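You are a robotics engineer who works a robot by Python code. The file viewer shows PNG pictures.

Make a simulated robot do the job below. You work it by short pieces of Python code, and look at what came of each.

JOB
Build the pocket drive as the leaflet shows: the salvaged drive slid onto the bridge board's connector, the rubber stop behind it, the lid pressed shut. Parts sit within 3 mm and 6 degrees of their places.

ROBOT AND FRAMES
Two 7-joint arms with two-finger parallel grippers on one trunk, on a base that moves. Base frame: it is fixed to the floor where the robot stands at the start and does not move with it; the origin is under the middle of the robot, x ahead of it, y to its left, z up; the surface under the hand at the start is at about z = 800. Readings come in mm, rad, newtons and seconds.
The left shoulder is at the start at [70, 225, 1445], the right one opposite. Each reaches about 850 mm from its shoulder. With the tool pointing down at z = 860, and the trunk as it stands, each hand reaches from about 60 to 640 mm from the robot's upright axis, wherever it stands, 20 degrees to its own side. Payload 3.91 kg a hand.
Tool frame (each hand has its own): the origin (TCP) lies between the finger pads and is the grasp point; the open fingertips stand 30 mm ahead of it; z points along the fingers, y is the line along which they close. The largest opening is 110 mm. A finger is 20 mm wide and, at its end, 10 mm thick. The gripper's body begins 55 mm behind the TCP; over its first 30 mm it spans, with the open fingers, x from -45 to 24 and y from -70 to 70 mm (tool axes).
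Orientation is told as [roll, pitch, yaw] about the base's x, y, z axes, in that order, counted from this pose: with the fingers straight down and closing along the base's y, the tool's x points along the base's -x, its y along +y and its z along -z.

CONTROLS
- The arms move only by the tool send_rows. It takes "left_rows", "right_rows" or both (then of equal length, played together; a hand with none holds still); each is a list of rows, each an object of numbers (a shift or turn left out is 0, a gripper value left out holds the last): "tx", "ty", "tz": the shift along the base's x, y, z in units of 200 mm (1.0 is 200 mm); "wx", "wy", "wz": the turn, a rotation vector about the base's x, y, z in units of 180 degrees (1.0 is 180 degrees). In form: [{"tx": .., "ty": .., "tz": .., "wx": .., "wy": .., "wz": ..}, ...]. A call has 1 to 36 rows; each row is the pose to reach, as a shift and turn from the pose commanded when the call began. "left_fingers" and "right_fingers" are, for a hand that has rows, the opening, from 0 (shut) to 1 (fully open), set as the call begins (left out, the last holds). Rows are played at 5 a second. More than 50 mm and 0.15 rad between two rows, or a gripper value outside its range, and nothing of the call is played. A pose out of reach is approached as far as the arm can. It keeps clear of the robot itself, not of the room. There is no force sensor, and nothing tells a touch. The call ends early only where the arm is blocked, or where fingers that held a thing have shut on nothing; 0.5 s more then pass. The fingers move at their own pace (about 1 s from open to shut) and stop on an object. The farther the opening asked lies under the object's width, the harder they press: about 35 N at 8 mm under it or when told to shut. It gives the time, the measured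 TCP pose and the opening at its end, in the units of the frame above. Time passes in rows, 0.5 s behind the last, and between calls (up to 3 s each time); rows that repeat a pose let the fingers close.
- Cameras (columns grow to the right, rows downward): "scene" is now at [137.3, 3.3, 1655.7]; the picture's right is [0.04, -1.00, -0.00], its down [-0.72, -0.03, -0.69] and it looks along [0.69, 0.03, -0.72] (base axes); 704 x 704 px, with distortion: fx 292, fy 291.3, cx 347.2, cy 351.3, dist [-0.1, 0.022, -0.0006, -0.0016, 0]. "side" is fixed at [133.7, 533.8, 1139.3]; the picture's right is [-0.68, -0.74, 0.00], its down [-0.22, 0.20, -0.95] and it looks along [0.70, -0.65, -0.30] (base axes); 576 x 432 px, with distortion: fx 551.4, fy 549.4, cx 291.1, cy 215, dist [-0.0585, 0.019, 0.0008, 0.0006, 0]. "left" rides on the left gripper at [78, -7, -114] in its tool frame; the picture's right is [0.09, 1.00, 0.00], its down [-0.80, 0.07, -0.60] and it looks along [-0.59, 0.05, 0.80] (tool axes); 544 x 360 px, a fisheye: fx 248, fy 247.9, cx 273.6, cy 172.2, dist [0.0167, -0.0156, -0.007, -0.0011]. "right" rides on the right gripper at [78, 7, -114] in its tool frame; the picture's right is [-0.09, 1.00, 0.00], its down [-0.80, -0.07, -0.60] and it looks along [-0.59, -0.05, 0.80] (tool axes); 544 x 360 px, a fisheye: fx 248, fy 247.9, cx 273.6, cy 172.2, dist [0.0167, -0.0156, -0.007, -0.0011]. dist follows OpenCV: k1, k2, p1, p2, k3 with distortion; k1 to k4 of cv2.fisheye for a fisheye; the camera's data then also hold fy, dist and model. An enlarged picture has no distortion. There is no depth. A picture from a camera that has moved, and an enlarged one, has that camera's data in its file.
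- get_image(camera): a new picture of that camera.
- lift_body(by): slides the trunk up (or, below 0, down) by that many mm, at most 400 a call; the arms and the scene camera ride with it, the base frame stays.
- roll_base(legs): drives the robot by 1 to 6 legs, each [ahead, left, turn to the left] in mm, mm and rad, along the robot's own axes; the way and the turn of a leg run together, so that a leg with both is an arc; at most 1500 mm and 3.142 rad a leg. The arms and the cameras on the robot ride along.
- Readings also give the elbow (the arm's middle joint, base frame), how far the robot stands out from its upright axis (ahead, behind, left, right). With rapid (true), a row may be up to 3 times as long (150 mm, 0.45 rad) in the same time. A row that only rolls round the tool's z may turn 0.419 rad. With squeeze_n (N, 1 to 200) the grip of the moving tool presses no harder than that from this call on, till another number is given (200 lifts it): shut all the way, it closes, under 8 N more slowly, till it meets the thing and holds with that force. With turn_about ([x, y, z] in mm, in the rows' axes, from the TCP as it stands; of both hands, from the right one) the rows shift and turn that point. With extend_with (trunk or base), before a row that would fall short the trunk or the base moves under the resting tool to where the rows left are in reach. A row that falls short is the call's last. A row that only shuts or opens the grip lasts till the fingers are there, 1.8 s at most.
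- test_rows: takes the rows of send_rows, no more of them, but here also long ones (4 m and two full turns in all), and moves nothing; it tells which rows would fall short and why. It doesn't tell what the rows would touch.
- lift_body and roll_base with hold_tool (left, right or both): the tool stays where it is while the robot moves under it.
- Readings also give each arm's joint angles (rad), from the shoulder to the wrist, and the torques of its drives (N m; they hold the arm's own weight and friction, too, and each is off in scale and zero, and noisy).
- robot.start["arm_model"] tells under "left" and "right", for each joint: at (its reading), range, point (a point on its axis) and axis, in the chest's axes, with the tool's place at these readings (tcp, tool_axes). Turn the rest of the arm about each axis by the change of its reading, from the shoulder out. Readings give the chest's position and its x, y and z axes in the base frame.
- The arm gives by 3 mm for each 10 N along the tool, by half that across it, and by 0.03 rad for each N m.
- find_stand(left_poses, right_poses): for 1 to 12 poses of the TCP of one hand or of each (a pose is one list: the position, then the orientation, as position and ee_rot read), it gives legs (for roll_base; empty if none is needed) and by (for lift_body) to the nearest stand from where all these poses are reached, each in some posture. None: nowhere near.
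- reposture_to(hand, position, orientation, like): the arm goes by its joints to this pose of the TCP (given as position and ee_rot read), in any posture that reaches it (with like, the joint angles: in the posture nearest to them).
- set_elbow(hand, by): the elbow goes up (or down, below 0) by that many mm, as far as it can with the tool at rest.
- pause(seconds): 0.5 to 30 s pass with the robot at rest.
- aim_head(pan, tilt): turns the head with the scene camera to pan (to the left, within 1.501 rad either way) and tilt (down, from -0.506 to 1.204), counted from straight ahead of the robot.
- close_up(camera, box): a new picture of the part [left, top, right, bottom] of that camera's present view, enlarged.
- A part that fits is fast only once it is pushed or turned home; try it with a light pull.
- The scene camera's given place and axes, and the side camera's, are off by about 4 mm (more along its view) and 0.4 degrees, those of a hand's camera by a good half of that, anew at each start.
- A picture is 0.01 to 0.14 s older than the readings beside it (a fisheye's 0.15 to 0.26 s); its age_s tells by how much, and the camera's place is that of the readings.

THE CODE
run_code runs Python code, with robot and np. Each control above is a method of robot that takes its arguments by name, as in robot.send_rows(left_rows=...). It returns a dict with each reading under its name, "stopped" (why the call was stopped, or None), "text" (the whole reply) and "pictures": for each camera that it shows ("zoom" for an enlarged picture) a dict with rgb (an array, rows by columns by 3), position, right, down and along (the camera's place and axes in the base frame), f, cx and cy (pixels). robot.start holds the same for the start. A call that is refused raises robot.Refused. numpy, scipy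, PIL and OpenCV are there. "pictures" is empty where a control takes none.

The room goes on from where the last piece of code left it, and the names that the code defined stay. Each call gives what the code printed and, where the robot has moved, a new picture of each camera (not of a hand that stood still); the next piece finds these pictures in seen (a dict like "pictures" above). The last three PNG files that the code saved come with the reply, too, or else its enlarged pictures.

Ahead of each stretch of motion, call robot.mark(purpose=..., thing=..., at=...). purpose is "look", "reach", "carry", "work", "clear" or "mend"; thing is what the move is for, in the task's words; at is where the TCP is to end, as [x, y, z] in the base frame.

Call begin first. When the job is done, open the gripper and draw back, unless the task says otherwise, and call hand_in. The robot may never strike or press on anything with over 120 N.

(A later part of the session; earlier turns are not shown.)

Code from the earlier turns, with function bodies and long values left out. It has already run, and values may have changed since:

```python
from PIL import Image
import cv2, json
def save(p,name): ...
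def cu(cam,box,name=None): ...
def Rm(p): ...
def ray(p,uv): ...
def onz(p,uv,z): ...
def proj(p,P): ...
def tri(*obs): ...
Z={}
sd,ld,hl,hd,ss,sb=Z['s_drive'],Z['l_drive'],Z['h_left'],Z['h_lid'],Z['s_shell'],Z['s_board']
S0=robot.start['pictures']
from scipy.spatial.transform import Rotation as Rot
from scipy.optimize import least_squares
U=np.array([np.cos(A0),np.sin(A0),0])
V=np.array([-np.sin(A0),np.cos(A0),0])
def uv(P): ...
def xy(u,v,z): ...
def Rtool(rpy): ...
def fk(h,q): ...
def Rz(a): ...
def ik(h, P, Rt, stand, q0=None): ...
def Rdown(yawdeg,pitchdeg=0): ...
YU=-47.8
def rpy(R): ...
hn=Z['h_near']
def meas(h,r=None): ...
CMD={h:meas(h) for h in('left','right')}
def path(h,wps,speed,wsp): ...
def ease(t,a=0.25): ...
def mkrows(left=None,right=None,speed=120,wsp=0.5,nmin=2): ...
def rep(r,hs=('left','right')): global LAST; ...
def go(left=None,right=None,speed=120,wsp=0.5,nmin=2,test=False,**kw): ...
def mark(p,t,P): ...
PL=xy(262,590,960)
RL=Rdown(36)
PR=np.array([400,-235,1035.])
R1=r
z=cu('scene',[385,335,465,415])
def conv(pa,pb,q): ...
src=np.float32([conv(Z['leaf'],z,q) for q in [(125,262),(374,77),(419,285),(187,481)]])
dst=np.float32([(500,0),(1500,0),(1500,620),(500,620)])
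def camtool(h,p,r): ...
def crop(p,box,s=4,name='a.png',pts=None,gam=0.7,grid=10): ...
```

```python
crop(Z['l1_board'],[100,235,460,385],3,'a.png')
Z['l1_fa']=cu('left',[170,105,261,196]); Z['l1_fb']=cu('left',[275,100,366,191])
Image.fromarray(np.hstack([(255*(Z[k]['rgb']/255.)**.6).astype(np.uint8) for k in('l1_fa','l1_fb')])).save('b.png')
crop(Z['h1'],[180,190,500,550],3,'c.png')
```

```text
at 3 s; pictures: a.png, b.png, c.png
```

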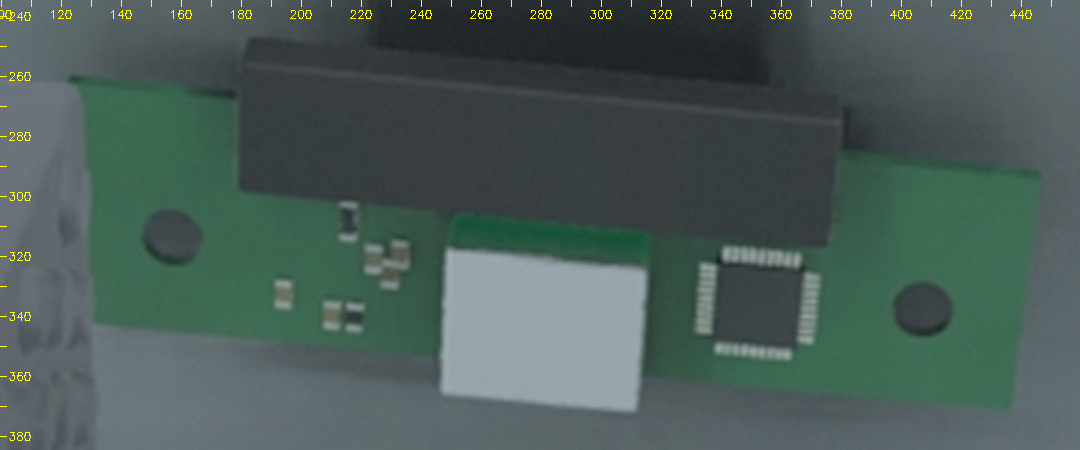

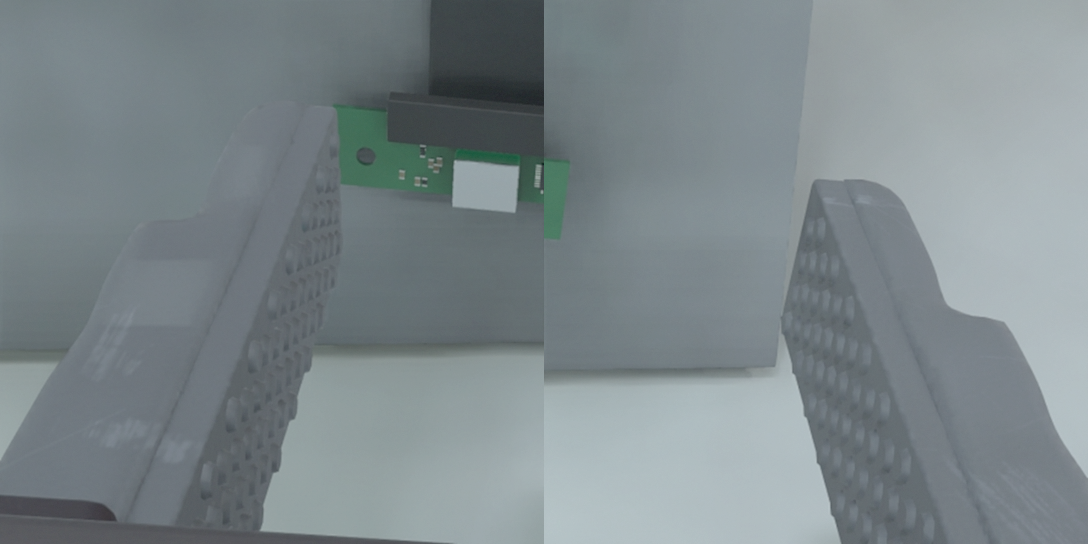

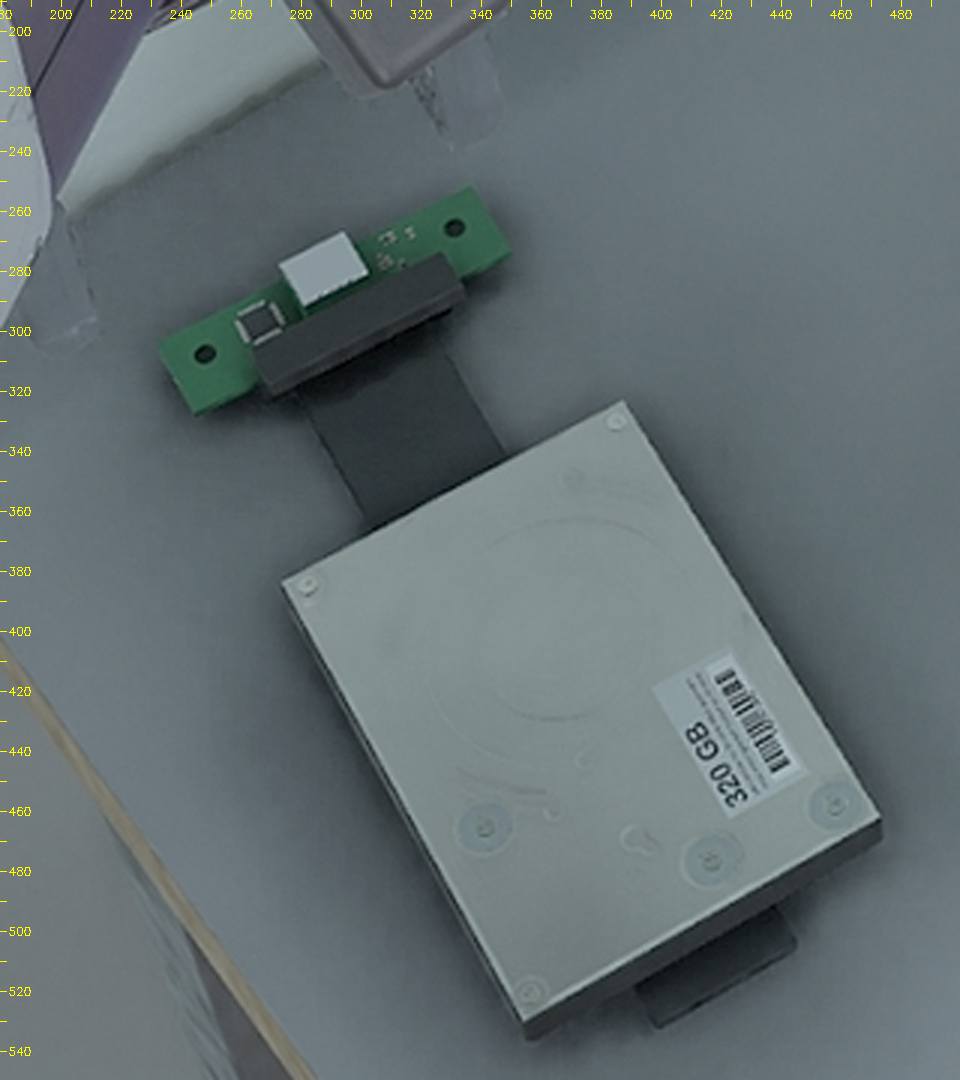

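```python
PAR={}; PRI={}; OBS=[]
def par(n,v,s): PAR[n]=np.atleast_1d(np.array(v,float)); PRI[n]=(PAR[n].copy(),np.ones(len(PAR[n]))*np.array(s,float))
# camera corrections (camera axes: shift mm, turn mrad)
par('c_left',np.zeros(6),[2,2,3,4,4,4]);par('c_right',np.zeros(6),[2,2,3,4,4,4]);par('c_side',np.zeros(6),[4,4,7,7,7,7]);par('c_scene',np.zeros(6),[4,4,7,7,7,7])
CT={'left':(np.array([78,-7,-114.]),Rot.from_matrix(np.array([[0.0892,0.996,0],[-0.8012,0.0718,-0.594],[-0.5916,0.053,0.8045]]).T).as_matrix()),
    'right':(np.array([78,7,-114.]),Rot.from_matrix(np.array([[-0.0892,0.996,0],[-0.8012,-0.0718,-0.594],[-0.5916,-0.053,0.8045]]).T).as_matrix())}
ST={}
def station(n,h,p,r):
    P,R=meas(h,r); Rc=Rot.from_matrix(Rm(p).T).as_matrix()@CT[h][1].T; Pc=np.array(p['position'])-Rc@CT[h][0]
    ST[n]=(h,(P+Pc)/2,Rot.from_matrix([R,Rc]).mean().as_matrix(),r[h+'_gripper_width']); par('st_'+n,np.zeros(6),[.7,.7,.7,1.5,1.5,1.5])
def rv(w): return cv2.Rodrigues(np.array(w,float)/1000)[0]
def toolpose(n,X=None):
    X=X or PAR; h,P,R,w=ST[n]; d=X['st_'+n]; return P+d[:3],rv(d[3:])@R
def campose(n,p,X=None):
    X=X or PAR
    if n in ST:
        h=ST[n][0]; P,R=toolpose(n,X); Pc=P+R@CT[h][0]; Rc=R@CT[h][1]; c=X['c_'+h]
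    elif n=='side': Pc=np.array(p['position']); Rc=Rm(p).T; c=X['c_side']
    else:
        d=X['st_'+n]; Pc=np.array(p['position'])+d[:3]; Rc=rv(d[3:])@Rm(p).T; c=X['c_scene']
    return Pc+Rc@c[:3],Rc@rv(c[3:])
def fix(n,p):
    q=dict(p); P,R=campose(n,p); q['position']=P; q['right'],q['down'],q['along']=R.T; return q
station('L0','left',S0['left'],robot.start); station('L1','left',Z['l1'],R1); station('R0','right',S0['right'],robot.start)
for n in('H0','H1'): par('st_'+n,np.zeros(6),[.7,.7,.7,1,1,1])
par('zt',803,10)
par('shell',[645,60,-47.5],50);par('board',[655,222,815,36],50);par('drive',[583,160,822,36],50);par('lid',[855,-66,140],50);par('stop',[456,56,-75],50)
for n,v in dict(L=133,Wh=38,H=13,t=2.5,fl=2.5,n1=35,n2=75,g=8,px=122,py=27,ph=7,b1=-9,b2=9,bw=34,bt=1.6,c1=-13,c2=-4,cw=21,ch=4.5,u1=-2,u2=9,uw=7,uh=5.5,dl=50,dw=35,dh=9.5,ll=69,lw=41,lh=11,sl=34,sw=3.5,sh=9.5,gn=9,gh=6).items(): par(n,v,5)
par('tip',29.5,0.4);par('fw',9.8,0.3)
for n,v in dict(A=(47,-32),F=(47,32),D=(-47,32),B=(-45,-29),C=(-40,-6),E=(-14,22),ar0=(55,0),ar1=(38,-9),ar2=(38,9)).items(): par('p'+n,v,10)
def objpt(ob,loc,X):
    if ob in ST:
        P,R=toolpose(ob,X); return P+R@loc
    a=X[ob]
    if len(a)==3: o=np.array([a[0],a[1],X['zt'][0]]); y=a[2]
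    else: o=a[:3]; y=a[3]
    c,s=np.cos(np.radians(y)),np.sin(np.radians(y)); return o+np.array([c*loc[0]-s*loc[1],s*loc[0]+c*loc[1],loc[2]])
def add(n,p,ob,lst,sig=0.8):
    for e,q in lst: OBS.append((n,p,ob,e,compile('('+e+')','e','eval'),np.array(q,float),sig))
def env(X): return {k:(v[0] if len(v)==1 else v) for k,v in X.items()}
def resid(X,obs):
    E=env(X); out=[]; cc={}
    for n,p,ob,e,c,q,sig in obs:
        if n not in cc: cc[n]=campose(n,p,X)
        Pc,Rc=cc[n]; x=Rc.T@(objpt(ob,np.array(eval(c,{},E),float),X)-Pc)
        out.append((np.array([p['f']*x[0]/x[2]+p['cx'],p['f']*x[1]/x[2]+p['cy']])-q)/sig)
    return np.array(out)
def solve(names=None,obs=None,show=True):
    names=names or list(PAR); obs=obs or OBS; ix=np.cumsum([0]+[len(PAR[n]) for n in names])
    def un(x):
        X=dict(PAR); X.update({n:x[ix[i]:ix[i+1]] for i,n in enumerate(names)}); return X
    mu=np.concatenate([PRI[n][0] for n in names]); sg=np.concatenate([PRI[n][1] for n in names])
    s=least_squares(lambda x:np.r_[resid(un(x),obs).ravel(),(x-mu)/sg],np.concatenate([PAR[n] for n in names]),loss='soft_l1',f_scale=2.0,max_nfev=40)
    X=un(s.x); PAR.update(X); sd=un(np.sqrt(np.diag(np.linalg.inv(s.jac.T@s.jac))))
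    r=resid(PAR,obs); print('rms',np.sqrt((r**2).mean()))
    for o,e in zip(obs,r):
        if np.linalg.norm(e)>2.8: print(' big',o[0],o[2],o[3],e*o[6])
    if show:
        print('; '.join('%s %s +-%s'%(n,PAR[n],sd[n]) for n in (names if show is True else show)))
add('side',ss,'shell',[('0,Wh,H',(110.8,295.8)),('0,-Wh,H',(437.2,307.5)),('0,Wh,0',(111.8,348.2)),('0,-Wh,0',(435.2,360.5)),('0,Wh,fl',(111.8,337.2)),('0,-Wh,fl',(435.5,350.2)),('L,Wh,H',(176.2,96.2)),('L,-Wh,H',(457.2,107.2)),
('n2,Wh,H',(152.5,171.5)),('n2,Wh-t,H',(163.5,171.8)),('n2,Wh,fl',(152.5,209.2)),('n2,t-Wh,H',(438.5,180.8)),('n2,-Wh,H',(449.5,181.2)),('n2,t-Wh,fl',(437.8,219.2)),('n1,Wh,H',(134.5,226.2)),('n1,Wh-t,H',(145.2,226.5)),('n1,t-Wh,H',(432.2,236.5)),('n1,-Wh,H',(444.2,236.8)),
('L-t,g,H',(288.5,103.5)),('L-t,g,fl',(288.5,139.8)),('L-t,-g,H',(343.5,105.8)),('L-t,-g,fl',(343.2,142.2)),('px,py,ph',(218.2,128.5)),('px,py,fl',(218.2,149.2)),('px,-py,ph',(409.2,134.8)),('px,-py,fl',(408.8,155.5))])
add('L1',Z['l1_shell'],'shell',[('L,-Wh,H',(213.8,370)),('0,-Wh,H',(420.5,365)),('0,Wh,H',(465.3,499)),('L,Wh,H',(298.5,501.5)),('n2,-Wh,H',(298,367.8)),('n2,t-Wh,H',(300.8,374.8)),('n1,-Wh,H',(353.5,366.3)),('n2,Wh,H',(367,500.5)),('n1,Wh,H',(412,499.8)),('L-t,-g,H',(254.8,429.5)),('L-t,g,H',(272.8,455.8)),('L-t,g,fl',(286,454.8)),('px,-py,ph',(252.5,395.3)),('px,py,ph',(305.8,481.5)),('0,-Wh,0',(430.8,367.8)),('0,Wh,0',(472.8,494.5))])
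add('H0',hl,'shell',[('0,Wh,H',(423.5,127)),('0,-Wh,H',(505,218)),('L,Wh,H',(595,11))],1.2)
add('side',sb,'board',[('b2,bw,0',(86.8,274.8)),('b1,bw,0',(172,285)),('b2,-bw,0',(216,126.5)),('b1,-bw,0',(293.8,134.8)),('b2,bw,-bt',(87,281.5)),('b1,bw,-bt',(172,291.8)),('0,py,0',(134.8,261.8)),('0,-py,0',(234.5,144.3)),
('c2,cw,ch',(177.5,228.5)),('c1,cw,ch',(220.3,232.5)),('c2,-cw,ch',(251.3,139.8)),('c1,-cw,ch',(292.8,143.5)),('c2,cw,0',(178.3,247)),('c1,cw,0',(221,251.5)),('c1,-cw,0',(293.5,161.5)),('u2,uw,uh',(140,189.8)),('u1,uw,uh',(190.5,195.3)),('u2,-uw,uh',(166.3,158.5)),('u1,-uw,uh',(215.8,163.5)),('u2,uw,0',(141,212))])
add('L1',Z['l1_board'],'board',[('0,-py,0',(157,313.3)),('0,py,0',(407.2,337.5)),('b1,bw,0',(447,293.5)),('b2,bw,0',(437.3,371.3)),('c1,-cw,ch',(180.3,255)),('c1,cw,ch',(380.5,274.3)),('c2,-cw,ch',(179,298)),('c2,cw,ch',(376,317.2)),('u1,-uw,uh',(248.3,317.3)),('u1,uw,uh',(315.3,324)),('u2,-uw,uh',(246.3,365.5)),('u2,uw,uh',(312,371.8))])
add('H1',Z['h1'],'board',[('0,py,0',(247.8,307.5)),('0,-py,0',(331.2,265.5)),('b2,bw,0',(231.5,304.5)),('b2,-bw,0',(336.5,251.5)),('b1,bw,0',(244.5,327)),('b1,-bw,0',(350,273)),('u2,uw,uh',(272.3,277.5)),('u2,-uw,uh',(294.3,266.5)),('u1,-uw,uh',(302.7,280)),('u1,uw,uh',(280.7,291.3))])
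add('H1',Z['h1'],'drive',[('dl,-dw,0',(388,323)),('dl,dw,0',(273.5,383)),('-dl,dw,0',(354,530)),('-dl,-dw,0',(473.5,462)),('*pA,0',(385.3,330)),('*pF,0',(282.3,384.7)),('*pE,0',(341.2,465.5)),('*pC,0',(416.8,476.5)),('*pB,0',(457.8,457.8)),('*pD,0',(356.5,520))])
add('H0',hl,'drive',[('*pA,0',(268,183)),('*pB,0',(341,309)),('*pC,0',(300,328)),('*pD,0',(240,372))],1)
add('side',sd,'drive',[('*pA,0',(133,87)),('*pB,0',(501,130)),('*pC,0',(471,176)),('*pD,0',(458,263)),('*pE,0',(320,231)),('*pF,0',(45,217)),('dl,-dw,0',(122,81)),('-dl,dw,0',(475,276)),('dl,dw,0',(24,225)),('dl,dw,-dh',(26,257)),('-dl,dw,-dh',(474,308))],1.2)
add('L0',ld,'drive',[('*pA,0',(249,438)),('*pB,0',(73,230)),('*pC,0',(141,201)),('*pD,0',(239,126)),('*pE,0',(286,226)),('*pF,0',(412,363)),('dl,-dw,0',(247,448)),('-dl,dw,0',(241,107)),('dl,dw,0',(427,364))],1)
add('L1',Z['l1_board'],'drive',[('*pA,0',(118.5,23)),('*pF,0',(470,60.5)),('dl,-dw,0',(101.5,41)),('dl,dw,0',(487.5,81.5))],1)
add('L1',Z['l1_drive'],'drive',[('*pE,0',(386.5,200)),('*pC,0',(253,22)),('*pD,0',(441,17))],1.2)
add('side',Z['s1_lid'],'lid',[('*par0,lh',(220,247)),('*par1,lh',(189.5,228)),('*par2,lh',(251,227.5)),('ll,-lw,lh',(77,257)),('ll,lw,lh',(363,254)),('-ll,-lw,lh',(93,110)),('-ll,lw,lh',(347,107)),('ll,-lw,0',(78,292)),('ll,lw,0',(363,288)),('ll,-gn,gh',(189,271)),('ll,gn,gh',(252,270.5))],1.2)
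add('H0',hd,'lid',[('*par0,lh',(284,280)),('*par1,lh',(290,258)),('*par2,lh',(311,273)),('ll,-lw,lh',(228,251)),('-ll,-lw,lh',(361,135)),('-ll,lw,lh',(460,196))],1.2)
add('L1',Z['l1_lid'],'lid',[('*par0,lh',(243,469)),('*par2,lh',(220,462)),('*par1,lh',(237,480)),('-ll,lw,lh',(83,447)),('-ll,-lw,lh',(173,524))],1.2)
add('side',Z['s_stop'],'stop',[('-sl,sw,sh',(214,279)),('-sl,-sw,sh',(249,286)),('sl,-sw,sh',(369,137)),('sl,sw,sh',(336,130)),('-sl,sw,0',(212,321)),('-sl,-sw,0',(247,330))],1.5)
add('L0',Z['l_stop'],'stop',[('sl,-sw,sh',(203,332)),('sl,sw,sh',(218,358)),('-sl,-sw,sh',(422,279)),('-sl,sw,sh',(434,309))],1.5)
add('H0',hl,'stop',[('-sl,sw,sh',(372,519)),('sl,sw,sh',(506,485.5)),('-sl,-sw,0',(377,538))],1.5)
add('L0',Z['l_fing'],'L0',[('fw,-55.1,tip',(393,172)),('-fw,-55.1,tip',(408,284))],2); add('L0',Z['l0_f2'],'L0',[('fw,55.1,tip',(155,152)),('-fw,55.1,tip',(120,261))],2)
add('L1',Z['l1_fa'],'L1',[('fw,-30.8,tip',(335,106)),('-fw,-30.8,tip',(341,250))],2); add('L1',Z['l1_fb'],'L1',[('fw,30.8,tip',(269,180)),('-fw,30.8,tip',(239,322))],2)
add('side',Z['s0_f2'],'L0',[('-fw,-55.1,tip',(196,250)),('fw,-55.1,tip',(281,278))],2); add('side',Z['s1_f'],'L1',[('-fw,-30.8,tip',(271,127)),('fw,-30.8,tip',(348,132))],2); add('side',Z['s0_rf'],'R0',[('-fw,-55,tip',(382,269)),('fw,-55,tip',(452,276))],2)
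solve()
```

```text
rms 0.8061546948220116
 big side board c2,cw,0 [0.2  2.38]
 big side board c1,cw,0 [0.76 2.61]
 big side board c1,-cw,0 [-0.07  2.48]
 big L1 board c1,-cw,ch [3.31 0.42]
 big L1 board c1,cw,ch [2.57 0.4 ]
 big L1 board c2,-cw,ch [4.41 0.22]
 big L1 board c2,cw,ch [ 3.01 -0.42]
 big L1 L1 fw,-30.8,tip [5.6  0.95]
 big L1 L1 -fw,30.8,tip [-5.77 -0.25]
c_left [ 1.08  0.84  3.3  -1.54 -2.05 -1.39] +-[0.36 0.39 0.47 1.82 1.9  1.59]; c_right [ 0. -0.  0.  0.  0.  0.] +-[2. 2. 3. 4. 4. 4.]; c_side [0.62 2.84 4.31 1.87 4.62 0.48] +-[1.27 0.9  1.6  0.99 1.74 0.99]; c_scene [ 1.01 -2.24 14.57  3.46  5.82 -2.27] +-[2.63 2.92 2.49 2.84 2.7  2.37]; st_L0 [ 0.57  0.62  0.67 -0.19 -1.3   0.13] +-[0.56 0.59 0.51 1.37 1.47 1.24]; st_L1 [-0.82 -0.67 -0.11 -0.61  1.11  0.18] +-[0.64 0.58 0.5  1.33 1.46 1.18]; st_R0 [ 0.06  0.09 -0.38  0.11  0.02  0.03] +-[0.63 0.68 0.57 1.5  1.5  1.5 ]; st_H0 [ 0.18  0.05 -0.01  0.15 -0.1  -0.18] +-[0.65 0.64 0.68 0.86 0.83 0.9 ]; st_H1 [-0.06 -0.08 -0.02 -0.26  0.03  0.13] +-[0.64 0.64 0.68 0.87 0.83 0.9 ]; zt [801.61] +-[0.92]; shell [655.86  49.61 -47.92] +-[0.9  0.73 0.11]; board [671.78 218.31 812.66  35.24] +-[0.87 0.63 0.88 0.14]; drive [585.31 158.   819.87  35.09] +-[0.69 0.59 0.86 0.14]; lid [866.14 -73.62 140.12] +-[1.69 1.15 0.16]; stop [468.29  49.81 -73.68] +-[0.58 0.8  0.21]; L [132.18] +-[0.55]; Wh [38.19] +-[0.13]; H [13.41] +-[0.17]; t [2.82] +-[0.1]; fl [2.83] +-[0.17]; n1 [41.93] +-[0.33]; n2 [77.85] +-[0.38]; g [7.53] +-[0.1]; px [121.41] +-[0.61]; py [25.82] +-[0.11]; ph [8.77] +-[0.28]; b1 [-10.68] +-[0.14]; b2 [7.17] +-[0.13]; bw [32.95] +-[0.14]; bt [1.56] +-[0.16]; c1 [-15.65] +-[0.13]; c2 [-6.46] +-[0.13]; cw [19.64] +-[0.13]; ch [4.74] +-[0.12]; u1 [-3.85] +-[0.14]; u2 [7.11] +-[0.13]; uw [6.81] +-[0.08]; uh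 [5.23] +-[0.12]; dl [49.33] +-[0.18]; dw [34.5] +-[0.14]; dh [8.06] +-[0.24]; ll [68.23] +-[0.48]; lw [40.53] +-[0.19]; lh [10.6] +-[0.29]; sl [33.74] +-[0.21]; sw [3.47] +-[0.1]; sh [8.99] +-[0.3]; gn [8.92] +-[0.24]; gh [5.81] +-[0.34]; tip [29.44] +-[0.4]; fw [9.48] +-[0.1]; pA [ 46.05 -31.46] +-[0.24 0.2 ]; pF [45.96 30.77] +-[0.21 0.19]; pD [-45.14  31.08] +-[0.2  0.24]; pB [-42.88 -28.85] +-[0.25 0.29]; pC [-40.5   -6.04] +-[0.2  0.23]; pE [-13.69  24.4 ] +-[0.17 0.22]; par0 [61.6  -0.09] +-[0.74 0.33]; par1 [45.45 -8.84] +-[0.74 0.33]; par2 [45.76  8.89] +-[0.73 0.33]
at 3 s; pictures: none, as the robot has not moved
```

```python
par('c0',0.7,2)
for i,o in enumerate(OBS):
    if o[2]=='board' and 'cw' in o[3]:
        e=o[3].replace('cw','cw+c0'); OBS[i]=(o[0],o[1],o[2],e,compile('('+e+')','e','eval'),o[5],o[6])
solve(show=['c_left','c_scene','c_side','zt','shell','board','drive','c0','cw','ch','dl','dw'])
hnf=fix('H0',hn); print('leg',[uv(onz(hnf,q,0)) for q in [(333,378),(314,354),(354,360),(152,112),(140,92)]],'top corner',uv(onz(hnf,(340,263),801)))
l1f=fix('L1',seen['left']); print('thing by wall',uv(onz(l1f,(478,75),0)),uv(onz(l1f,(466,40),0)),uv(onz(l1f,(456,8),0)),'wall foot',uv(onz(l1f,(400,58),0)))
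print('table edge at wall',uv(onz(fix('L1',Z['l1_fb']),(233,367),801)),uv(onz(fix('L1',Z['l1_fa']),(5,350),801)))
ea=np.array([-1.3,2.2,0]); eb=xy(-86,312,0); th=np.radians(YU-15)-0.001
ch_=eb-ea; arc=np.linalg.norm(ch_)*(th/2)/np.sin(th/2); d=Rz(-th/2-0.001)@ch_/np.linalg.norm(ch_)*arc
LEG=[float(d[0]),float(d[1]),float(th)]; print(LEG, ch_)
q=np.array(R1['left_joint angles'])
for s in np.linspace(0.001,1,7):
    a=th*s; b=ea+Rz(a/2)@d*s*np.sin(a/2)/(a/2)
    q,e,pts=ik('left',PL,RL,(b[0],b[1],a,1445),q)
    print(uv(b).round(),'rhand',uv(b+Rz(a)@PR).round(),q,round(e,1),'elbow',uv(pts[3]).round())
_=cu('left',[400,0,544,140],'a.png')
```

```text
rms 0.571827997463922
 big L1 L1 fw,-30.8,tip [5.71 1.03]
 big L1 L1 -fw,30.8,tip [-5.74 -0.32]
c_left [ 0.94  0.89  3.29 -1.23 -1.31 -0.96] +-[0.35 0.39 0.47 1.81 1.88 1.58]; c_scene [ 2.03 -2.76 15.42  2.58  4.5  -2.05] +-[2.65 2.95 2.49 2.86 2.7  2.37]; c_side [0.53 2.46 4.4  1.27 4.76 0.49] +-[1.27 0.89 1.6  0.97 1.74 0.99]; zt [801.65] +-[0.92]; shell [655.65  49.77 -47.93] +-[0.9  0.72 0.11]; board [671.44 218.54 812.77  35.1 ] +-[0.87 0.63 0.88 0.13]; drive [585.17 158.11 819.97  35.08] +-[0.69 0.59 0.86 0.14]; c0 [-0.98] +-[0.1]; cw [19.72] +-[0.09]; ch [4.27] +-[0.12]; dl [49.31] +-[0.18]; dw [34.48] +-[0.14]
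leg [array([222.82, 255.59,   0.  ]), array([220.17, 288.32,   0.  ]), array([253.46, 252.64,   0.  ]), array([220.64, 642.69,   0.  ]), array([222.17, 675.21,   0.  ])] top corner [205.   229.21 801.  ]
thing by wall [-838.39  674.51    0.  ] [-697.81  504.34    0.  ] [-606.9   353.19    0.  ] wall foot [-308.9   672.78    0.  ]
table edge at wall [206.11 696.95 801.  ] [412.48 697.22 801.  ]
[8.422632657464323, 339.1358617398622, -1.0970667702524388] [174.66 271.09   0.  ]
[-3.  1.  0.] rhand [ 440.  139. 1035.] [ 0.62 -0.07 -0.03  0.83  0.3  -1.45  0.39] 0.0 elbow [  22.  331. 1211.]
[-40.  43.   0.] rhand [ 421.   98. 1035.] [ 0.44 -0.01  0.01  1.1   0.39 -1.54  0.42] 0.0 elbow [  -1.  352. 1180.]
[-69.  92.   0.] rhand [ 394.   62. 1035.] [ 0.27  0.03  0.06  1.33  0.48 -1.6   0.45] 0.0 elbow [ -22.  380. 1159.]
[-88. 145.   0.] rhand [ 362.   32. 1035.] [ 0.1   0.05  0.13  1.53  0.56 -1.65  0.49] 0.0 elbow [ -41.  412. 1146.]
[-97. 200.   0.] rhand [ 324.    8. 1035.] [-0.08  0.04  0.2   1.71  0.65 -1.66  0.52] 0.0 elbow [ -56.  447. 1142.]
[-97. 257.   0.] rhand [ 283.  -10. 1035.] [-0.26 -0.02  0.26  1.88  0.73 -1.65  0.56] 0.0 elbow [ -65.  481. 1147.]
[-86. 312.   0.] rhand [ 240.  -19. 1035.] [-0.43 -0.13  0.33  2.03  0.81 -1.6   0.57] 0.0 elbow [ -69.  506. 1163.]
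at 3 s; pictures: a.png
```

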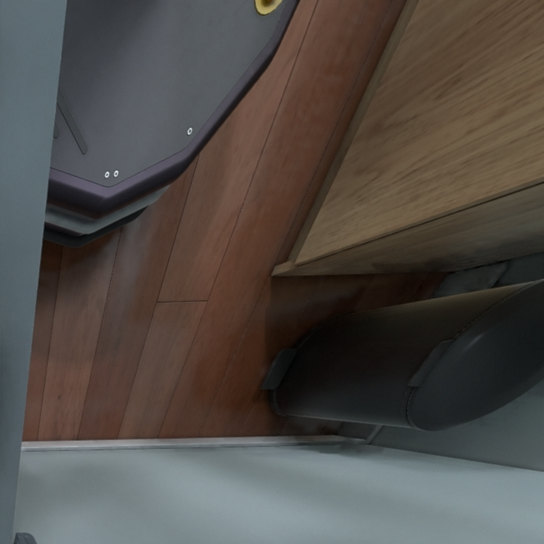

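```python
zf=fix('L1',_)
print([uv(onz(zf,q,0)).round() for q in [(272,275),(290,258),(400,20),(262,388),(275,412),(365,440)]])
print([np.hypot(*onz(zf,q,180)[:2]).round() for q in [(100,220),(190,170),(265,65)]])
```

```text
[array([-571.,  302.,    0.]), array([-598.,  273.,    0.]), array([-597.,  -31.,    0.]), array([-701.,  550.,    0.]), array([-786.,  617.,    0.]), array([-1157.,   708.,     0.])]
[np.float64(255.0), np.float64(269.0), np.float64(277.0)]
at 3 s; pictures: none, as the robot has not moved
```

```python
eb=xy(-73,312,0)
ch_=eb-ea; arc=np.linalg.norm(ch_)*(th/2)/np.sin(th/2); d=Rz(-th/2-0.001)@ch_/np.linalg.norm(ch_)*arc
LEG=[float(d[0]),float(d[1]),float(th)]; print(LEG,eb)
mark('reach','bridge board',PL)
r=robot.roll_base(legs=[LEG],hold_tool='left'); rep(r); print(r['text']); R2=r
print(uv([*r['robot x, y, heading'][:2],0]),np.degrees(r['robot x, y, heading'][2]))
```

```text
[21.539856290944204, 335.26812509824003, -1.0970667702524388] [182.1  263.66   0.  ]
t 10.8 stopped None chest [152.6, 241.9, 1445.0] base [153.9, 243.4, -0.977]
left uvz [262.7  588.06 964.5 ] cmd [262. 590. 960.] rpy [-0.06 -0.23 36.04] w 61.6 elbow [ -68.  483. 1157.] 
  q [-0.365, -0.072, 0.286, 1.977, 0.763, -1.62, 0.553] tau [2.12, 4.02, 0.76, 10.57, 0.06, -0.06, 0.1]
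right uvz [ 283.63  -13.53 1033.4 ] cmd [ 442.78  138.47 1035.  ] rpy [ -0.34 -29.85 -56.32] w 110.0 elbow [-155.  -80. 1196.] 
  q [-0.428, 0.487, -0.035, 2.185, -0.565, -1.112, 0.946] tau [4.38, 4.97, 2.27, 10.21, 0.34, 0.28, -0.13]
t: 10.8
left_position: [612.1, 200.4, 964.5]
left_ee_rot: [-0.001, -0.004, 0.629]
left_gripper_width: 61.6
left_joint angles: [-0.365, -0.072, 0.286, 1.977, 0.763, -1.62, 0.553]
left_joint torques: [2.12, 4.02, 0.76, 10.57, 0.06, -0.06, 0.1]
left_elbow: [312.6, 374.6, 1157.4]
right_position: [180.5, -219.2, 1033.4]
right_ee_rot: [-0.006, -0.521, -0.983]
right_gripper_width: 110.0
right_joint angles: [-0.428, 0.487, -0.035, 2.185, -0.565, -1.112, 0.946]
right_joint torques: [4.38, 4.97, 2.27, 10.21, 0.34, 0.28, -0.13]
right_elbow: [-163.9, 61.1, 1196.0]
trunk travel left (down, up): [-940.0, 0.0]
robot x, y, heading: [153.9, 243.4, -0.977]
stands out: [424.0, 265.0, 408.0, 436.0]
chest position: [152.6, 241.9, 1445.0]
chest axes: [[0.5576, -0.8301, -0.0013], [0.8301, 0.5576, 0.0001], [0.0007, -0.0012, 1.0]]
head pan, tilt: [0.038, 0.806]
cut short: leg 1
[-76.93 277.51   0.  ] -55.97797658428143
at 11 s; pictures: scene, right, side
```

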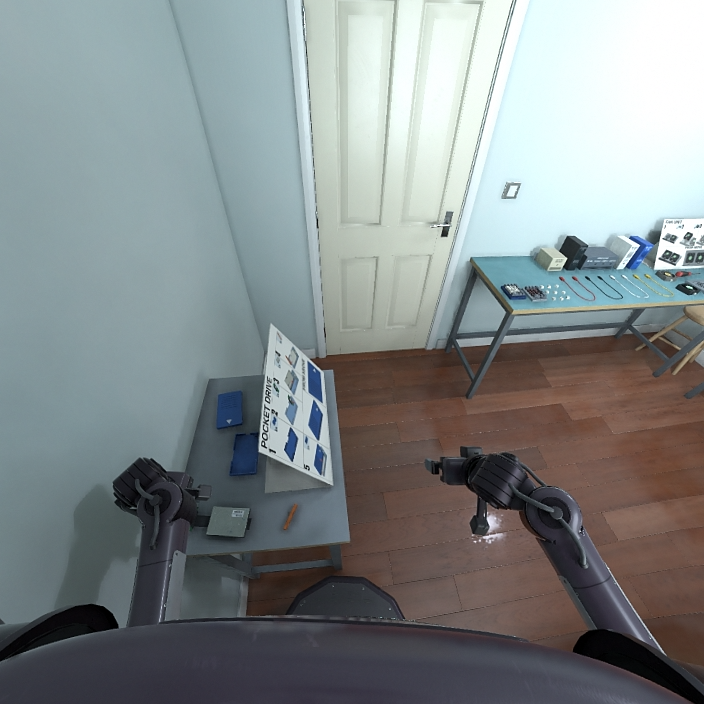

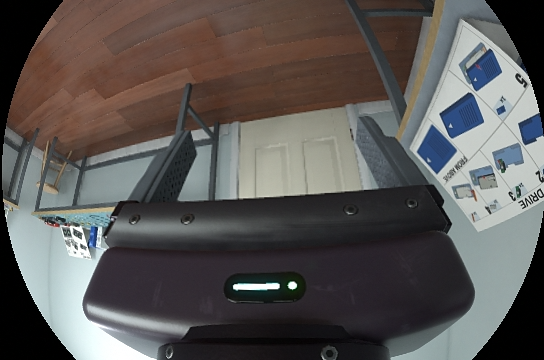

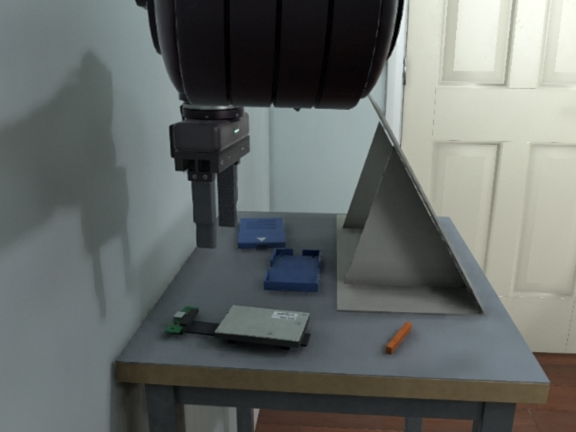

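```python
Z['l2_board']=cu('left',[205,85,296,160],'a.png')
Z['h2_w']=cu('scene',[95,440,255,560],'b.png')
sw_=fix('side',Z['s1_w'])
def onu(p,q,u0):
    o,d=ray(p,q); return uv(o+d*(u0-o@U)/(d@U))
print('wrist left edge',[onu(sw_,(130,45),u0) for u0 in (235,262,290)],'back cable',onu(sw_,(134,320),262), 'tcp',uv(toolpose('L1')[0]))
print('l2 cam',Z['l2_board']['position'])
Z['l2_wall']=cu('left',[270,115,361,206],'c.png')
```

```text
wrist left edge [array([ 235.  ,  623.99, 1158.93]), array([ 262.  ,  632.36, 1160.1 ]), array([ 290.  ,  641.05, 1161.32])] back cable [ 262.    638.89 1038.81] tcp [261.64 589.39 961.59]
l2 cam [ 550.6  150.2 1075.3]
at 11 s; pictures: a.png, b.png, c.png
```

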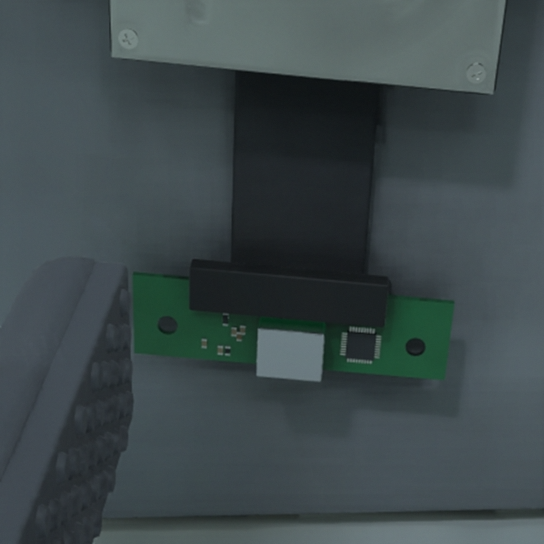

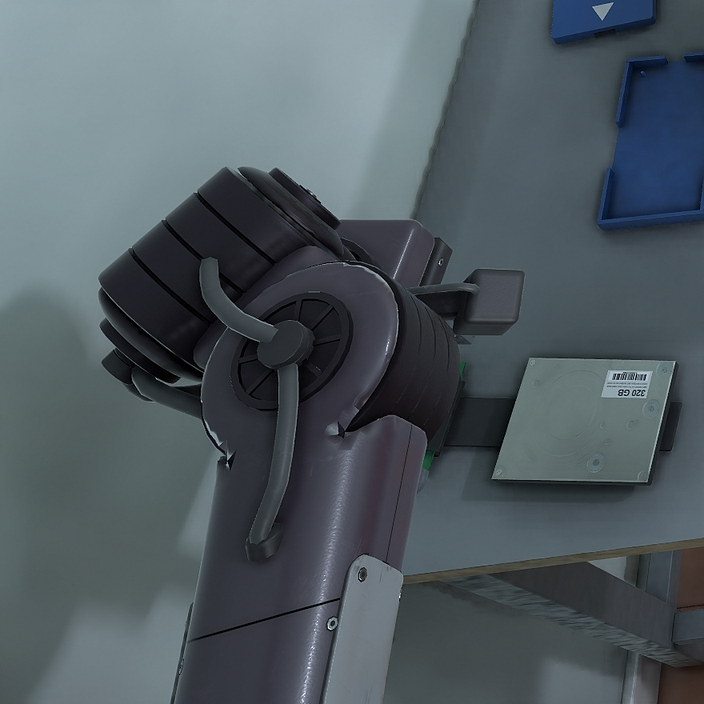

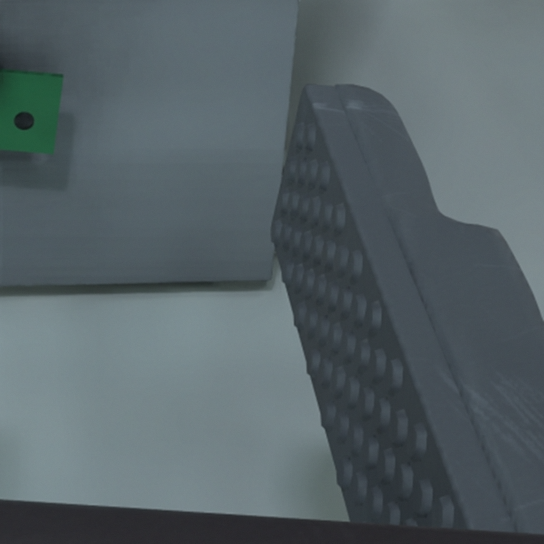

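```python
par('st_H2',np.zeros(6),[2,2,1,2,2,2]); station('L2','left',Z['l2_board'],R2); PRI['st_L2']=(np.zeros(6),np.array([3,3,.7,1.5,1.5,4]))
add('L2',Z['l2_board'],'board',[('0,-py,0',(168,324.5)),('0,py,0',(416,347.5)),('b1,bw,0',(454,301.5)),('b2,bw,0',(445,379.5)),('u1,-uw,uh',(257.5,328.5)),('u1,uw,uh',(324,334)),('u2,-uw,uh',(255.7,376)),('u2,uw,uh',(321,381.5))],1)
add('L2',Z['l2_board'],'drive',[('*pA,0',(128,39)),('*pF,0',(476,73)),('dl,-dw,0',(111,57)),('dl,dw,0',(493.5,93.5))],1)
add('H2',Z['h2_w'],'drive',[('dl,-dw,0',(528,357)),('dl,dw,0',(491,479)),('-dl,dw,0',(648,483)),('-dl,-dw,0',(676,361)),('*pE,0',(596,463))],1)
add('H2',Z['h2_w'],'shell',[('0,Wh,H',(597,223)),('L,Wh,H',(627,57))],1.5)
solve(['st_L2','st_H2'])
hf=fix('H2',Z['h2_w']); print([uv(onz(hf,q,z)) for q,z in [((98,282),1160),((98,282),1180),((100,362),1155)]], uv(toolpose('L2')[0]))
def O(ob,loc): return objpt(ob,np.array(loc,float),PAR)
PB=O('board',(-14.5,-1,29.8)); RB=Rdown(PAR['board'][3]); print(uv(PB))
go(left=[(PB+[0,0,60]-8*V,RB),(PB+[0,0,25],RB),(PB,RB)],test=True)
```

```text
rms 0.567373625208034
 big L1 L1 fw,-30.8,tip [5.71 1.03]
 big L1 L1 -fw,30.8,tip [-5.74 -0.32]
st_L2 [-0.05 -2.05 -0.42 -0.1   0.39 -9.19] +-[0.25 0.24 0.36 1.45 1.46 1.54]; st_H2 [ 0.45  0.65 -0.38  0.58  0.63  1.03] +-[1.38 1.36 0.97 1.57 1.42 1.69]
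[array([ 260.64,  632.28, 1160.  ]), array([ 252.61,  616.84, 1180.  ]), array([ 230.88,  620.69, 1155.  ])] [262.88 586.32 962.6 ]
[288.32 629.69 842.57]
every row is in reach
at 11 s; pictures: scene, side
```

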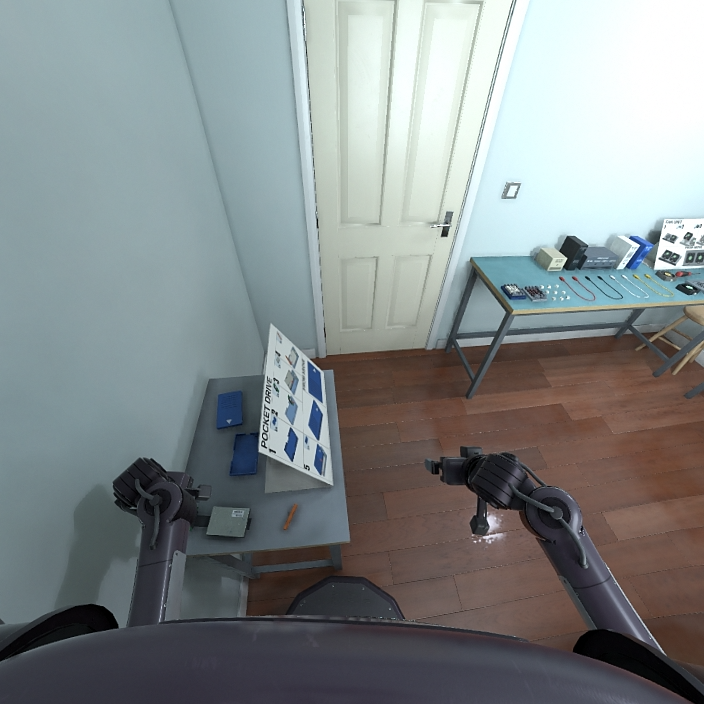

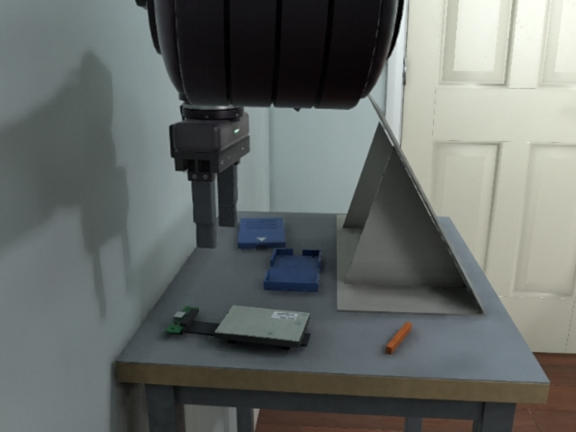

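```python
ODO=0.009
_mk=mkrows
def mkrows(*a,**k):
    out=_mk(*a,**k)
    for rows in out.values():
        for w in rows:
            t=Rz(ODO)@[w['tx'],w['ty'],w['tz']]; o=Rz(ODO)@[w['wx'],w['wy'],w['wz']]
            w.update(dict(zip(('tx','ty','tz','wx','wy','wz'),map(float,np.r_[t,o]))))
    return out
ODO_P=(ST['L2'][1].copy(),toolpose('L2')[0].copy()); ODO_P[1][2]=ODO_P[0][2]
_station=station
def station(n,h,p,r):
    _station(n,h,p,r); h,P,R,w=ST[n]
    ST[n]=(h,ODO_P[1]+Rz(-ODO)@(P-ODO_P[0]),Rz(-ODO)@R,w); par('st_'+n,np.zeros(6),[1.2,1.2,.7,1.5,1.5,2.5])
CMD['left']=(toolpose('L2')[0],Rdown(36.04-0.5))
P,R=meas('right',R2); CMD['right']=(ODO_P[1]+Rz(-ODO)@(P-ODO_P[0]),Rz(-ODO)@R)
mark('reach','bridge board',PB)
R3=go(left=[(PB+[0,0,65]-8*V,RB),(PB+[0,0,20],RB)],speed=90,left_fingers=0.46)
Z['l3']=cu('left',[190,70,350,190],'a.png')
Z['s3']=cu('side',[140,275,236,347],'b.png')
```

```text
t 13.0 stopped None chest [151.8, 241.6, 1446.2] base [153.8, 243.4, -0.977]
left uvz [287.48 630.12 863.5 ] cmd [288.32 629.69 862.57] rpy [-0.17 -0.06 35.64] w 50.7 elbow [  -4.  441. 1151.] 
  q [-0.113, -0.201, 0.646, 1.573, 0.389, -1.34, 0.553] tau [3.38, 3.7, -0.34, 11.29, 0.06, -0.05, 0.1]
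at 13 s; pictures: scene, left, side, a.png, b.png
```

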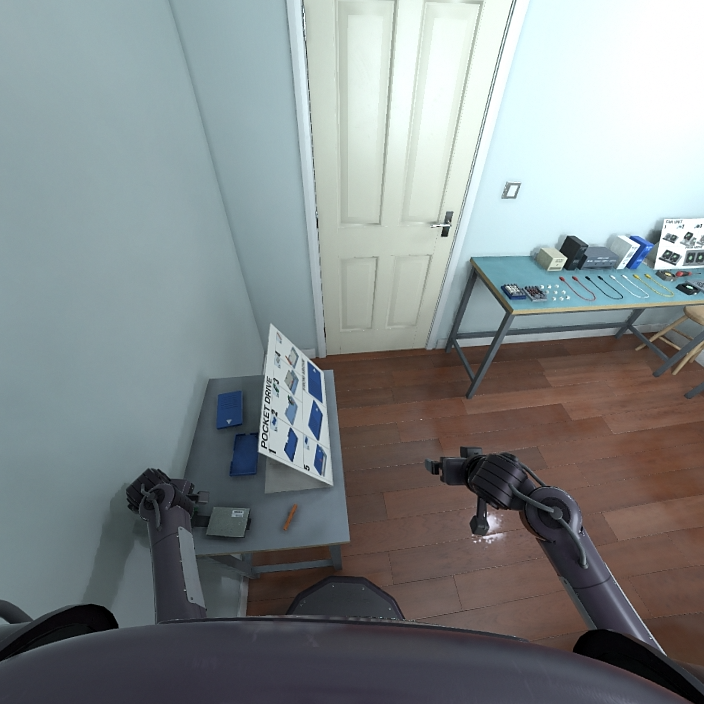

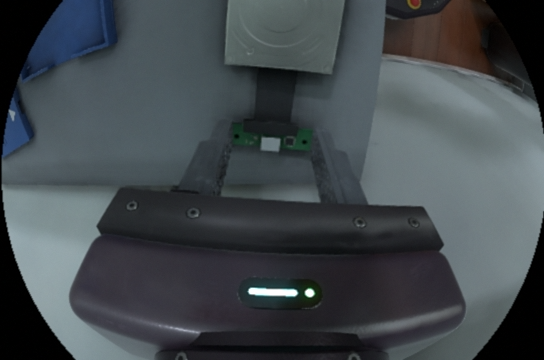

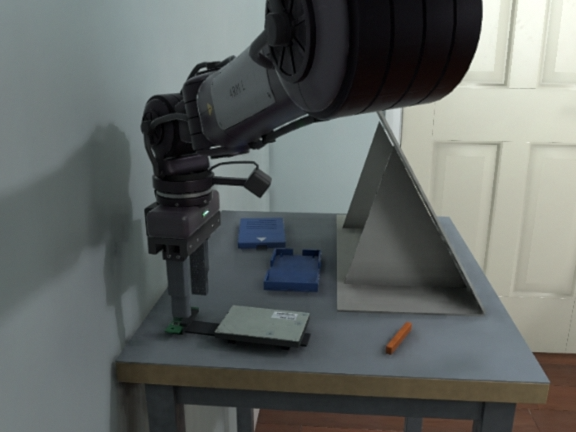

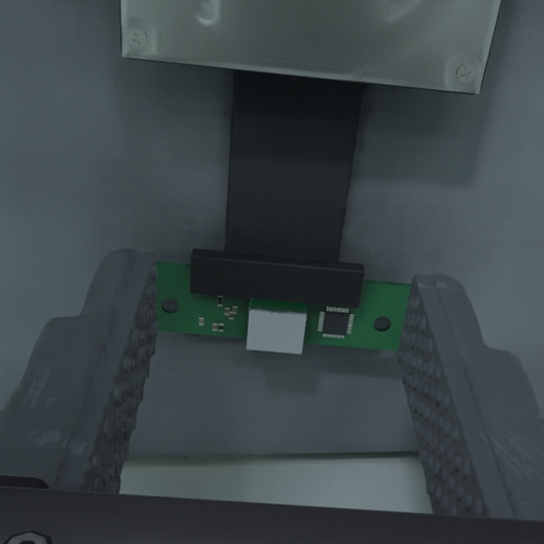

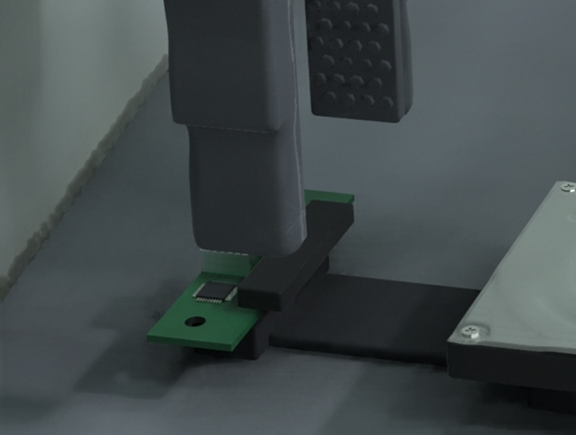

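```python
crop(Z['l3'],[130,230,450,380],4,'a.png')
crop(Z['l3'],[100,10,510,110],3,'b.png')
crop(Z['s3'],[170,80,430,270],4,'c.png')
```

```text
at 13 s; pictures: a.png, b.png, c.png
```

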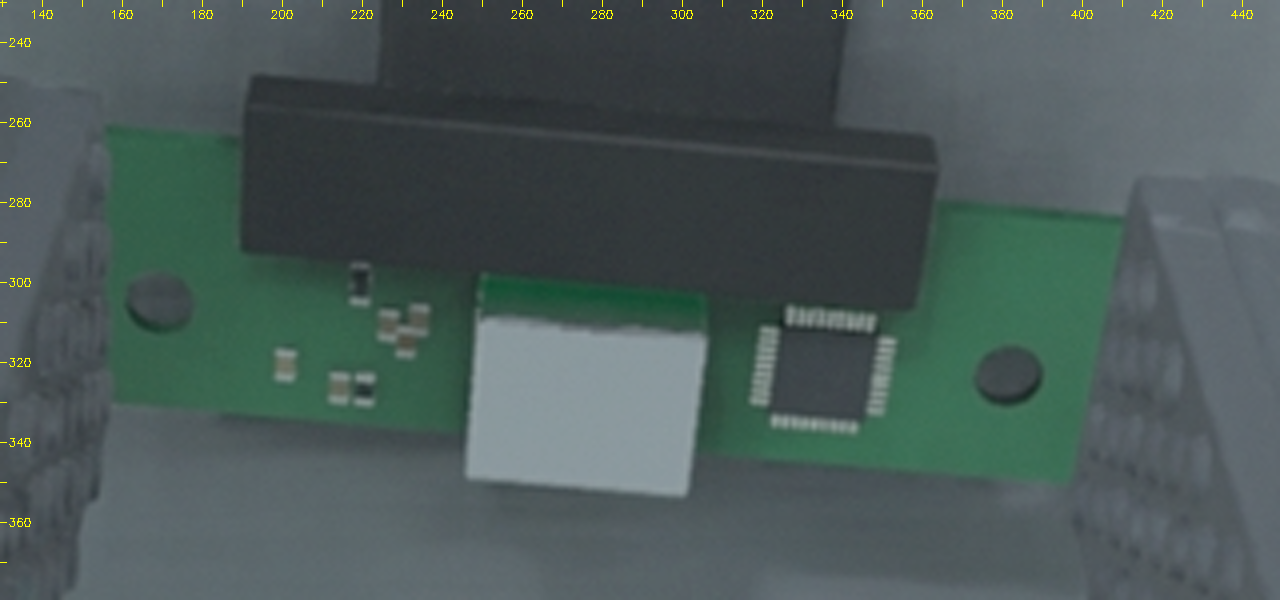

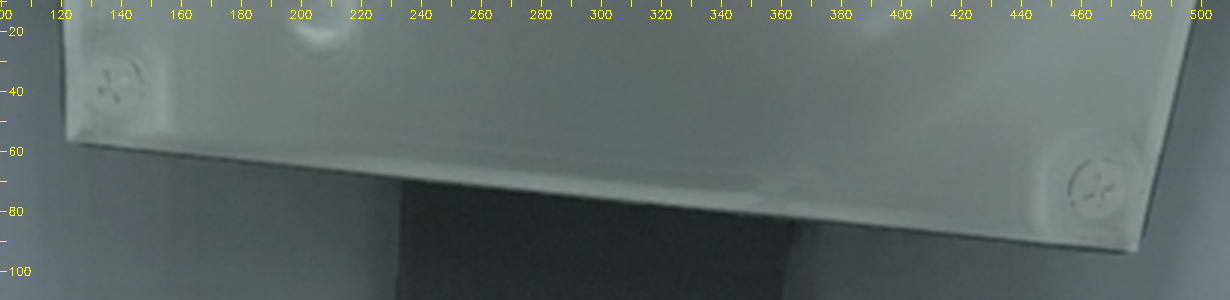

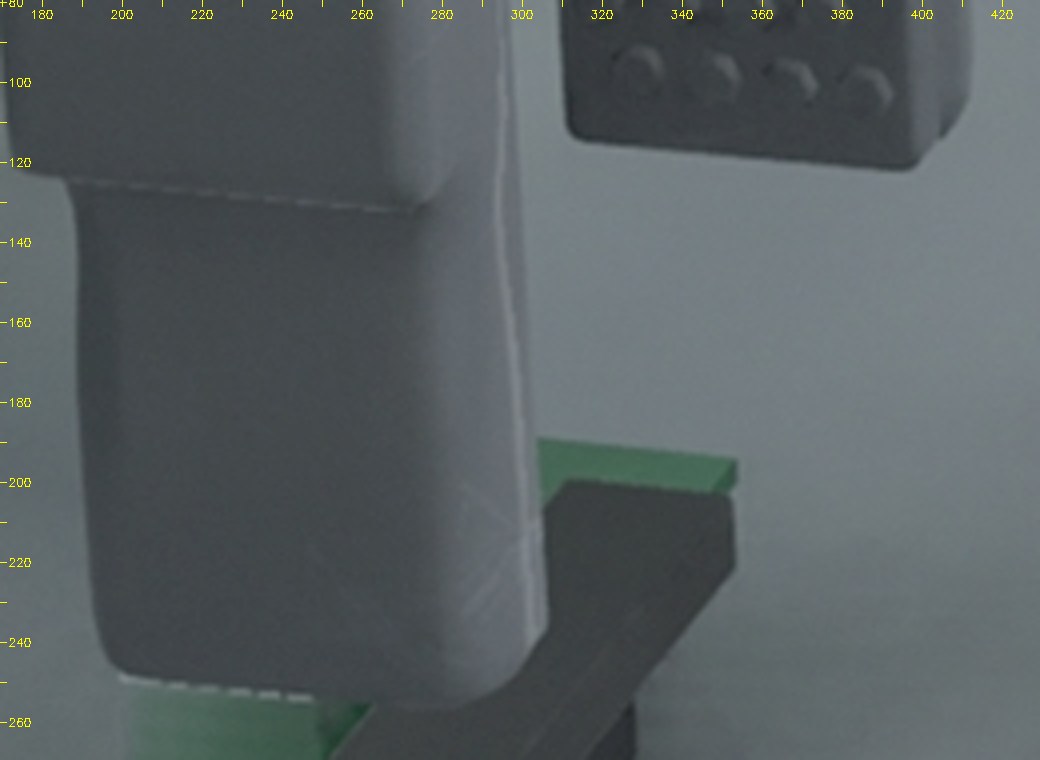

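```python
def cp(box,s,lst): return [(e,(q[0]/s+box[0]-.5,q[1]/s+box[1]-.5)) for e,q in lst]
station('L3','left',Z['l3'],R3)
add('L3',Z['l3'],'board',cp([130,230],4,[('0,-py,0',(160,302)),('0,py,0',(1008,375.5)),('c1,-cw+c0,ch',(245,105)),('c1,cw+c0,ch',(939,167)),('c2,-cw+c0,ch',(240,252)),('c2,cw+c0,ch',(916,311)),('u1,-uw,uh',(477,316)),('u1,uw,uh',(708,336)),('u2,-uw,uh',(465,478)),('u2,uw,uh',(688,497)),('c1,-cw+c0,0',(251,74)),('c1,cw+c0,0',(934,136))]),0.6)
add('L3',Z['l3'],'drive',cp([100,10],3,[('*pA,0',(115,85)),('*pF,0',(1098,188)),('dl,-dw,0',(66,141)),('dl,dw,0',(1138,252))]),0.8)
add('L3',Z['l3'],'L3',cp([130,230],4,[('fw,-25.35,tip',(102,92)),('fw,25.35,tip',(1135,176))]),1.5)
add('side',Z['s3'],'L3',cp([170,80],4,[('-fw,-25.35,tip',(567,139)),('fw,-25.35,tip',(914,172))]),1)
solve(show=['c_left','c_side','zt','shell','board','drive','c0','cw','ch','dl','dw','py','tip','st_L3'])
def rel(n,ob):
    P,R=toolpose(n); o=O(ob,(0,0,0)); Ro=np.array([O(ob,e)-o for e in np.eye(3)]).T
    print('tip in',ob,Ro.T@(P+R@[0,0,PAR['tip'][0]]-o),'rpy',np.degrees(rpy(Ro.T@R)))
rel('L3','board')
```

```text
rms 0.6001961176233374
 big L1 L1 fw,-30.8,tip [5.98 0.19]
 big L1 L1 -fw,30.8,tip [-5.9  -1.22]
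c_left [ 0.83  1.1   3.2  -0.64 -0.64 -1.  ] +-[0.33 0.38 0.45 1.72 1.76 1.48]; c_side [0.61 2.36 5.21 1.31 4.93 0.39] +-[1.2  0.83 1.37 0.94 1.66 0.96]; zt [801.99] +-[0.74]; shell [655.4   49.69 -47.94] +-[0.72 0.64 0.1 ]; board [671.2  218.2  813.03  35.05] +-[0.68 0.58 0.7  0.12]; drive [585.06 157.91 820.25  35.06] +-[0.57 0.54 0.69 0.12]; c0 [-0.98] +-[0.06]; cw [19.65] +-[0.06]; ch [4.26] +-[0.1]; dl [49.28] +-[0.15]; dw [34.35] +-[0.1]; py [25.73] +-[0.08]; tip [29.44] +-[0.4]; st_L3 [-0.68  1.77  1.02  0.66 -0.04  4.69] +-[0.62 0.56 0.49 1.49 1.45 1.75]
tip in board [-14.59   0.04  21.95] rpy [-0.14 -0.06  0.27]
at 13 s; pictures: none, as the robot has not moved
```

```python
def nudge(h,d,yaw=0,frame=0):
    P,R=CMD[h]; return (P+Rz(np.radians(frame))@np.array(d,float),Rz(np.radians(yaw))@R)
R4=go(left=[nudge('left',(0.3,-1.0,-21.0),-0.25,35.05)],speed=25)
Z['l4']=cu('left',[190,70,350,190],'a.png')
Z['s4']=cu('side',[140,275,236,347]); crop(Z['s4'],[140,160,430,370],4,'b.png')
crop(Z['l4'],[130,270,450,440],4,'c.png')
```

```text
t 14.9 stopped None chest [151.5, 241.8, 1446.3] base [153.8, 243.4, -0.977]
left uvz [288.48 629.89 841.  ] cmd [289.35 629.86 841.57] rpy [-0.11 -0.06 35.64] w 50.7 elbow [  10.  443. 1148.] 
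  q [-0.08, -0.201, 0.681, 1.489, 0.365, -1.278, 0.55] tau [3.86, 3.42, -1.11, 8.6, -0.25, 0.27, 0.15]
at 15 s; pictures: scene, left, side, a.png, b.png, c.png
```

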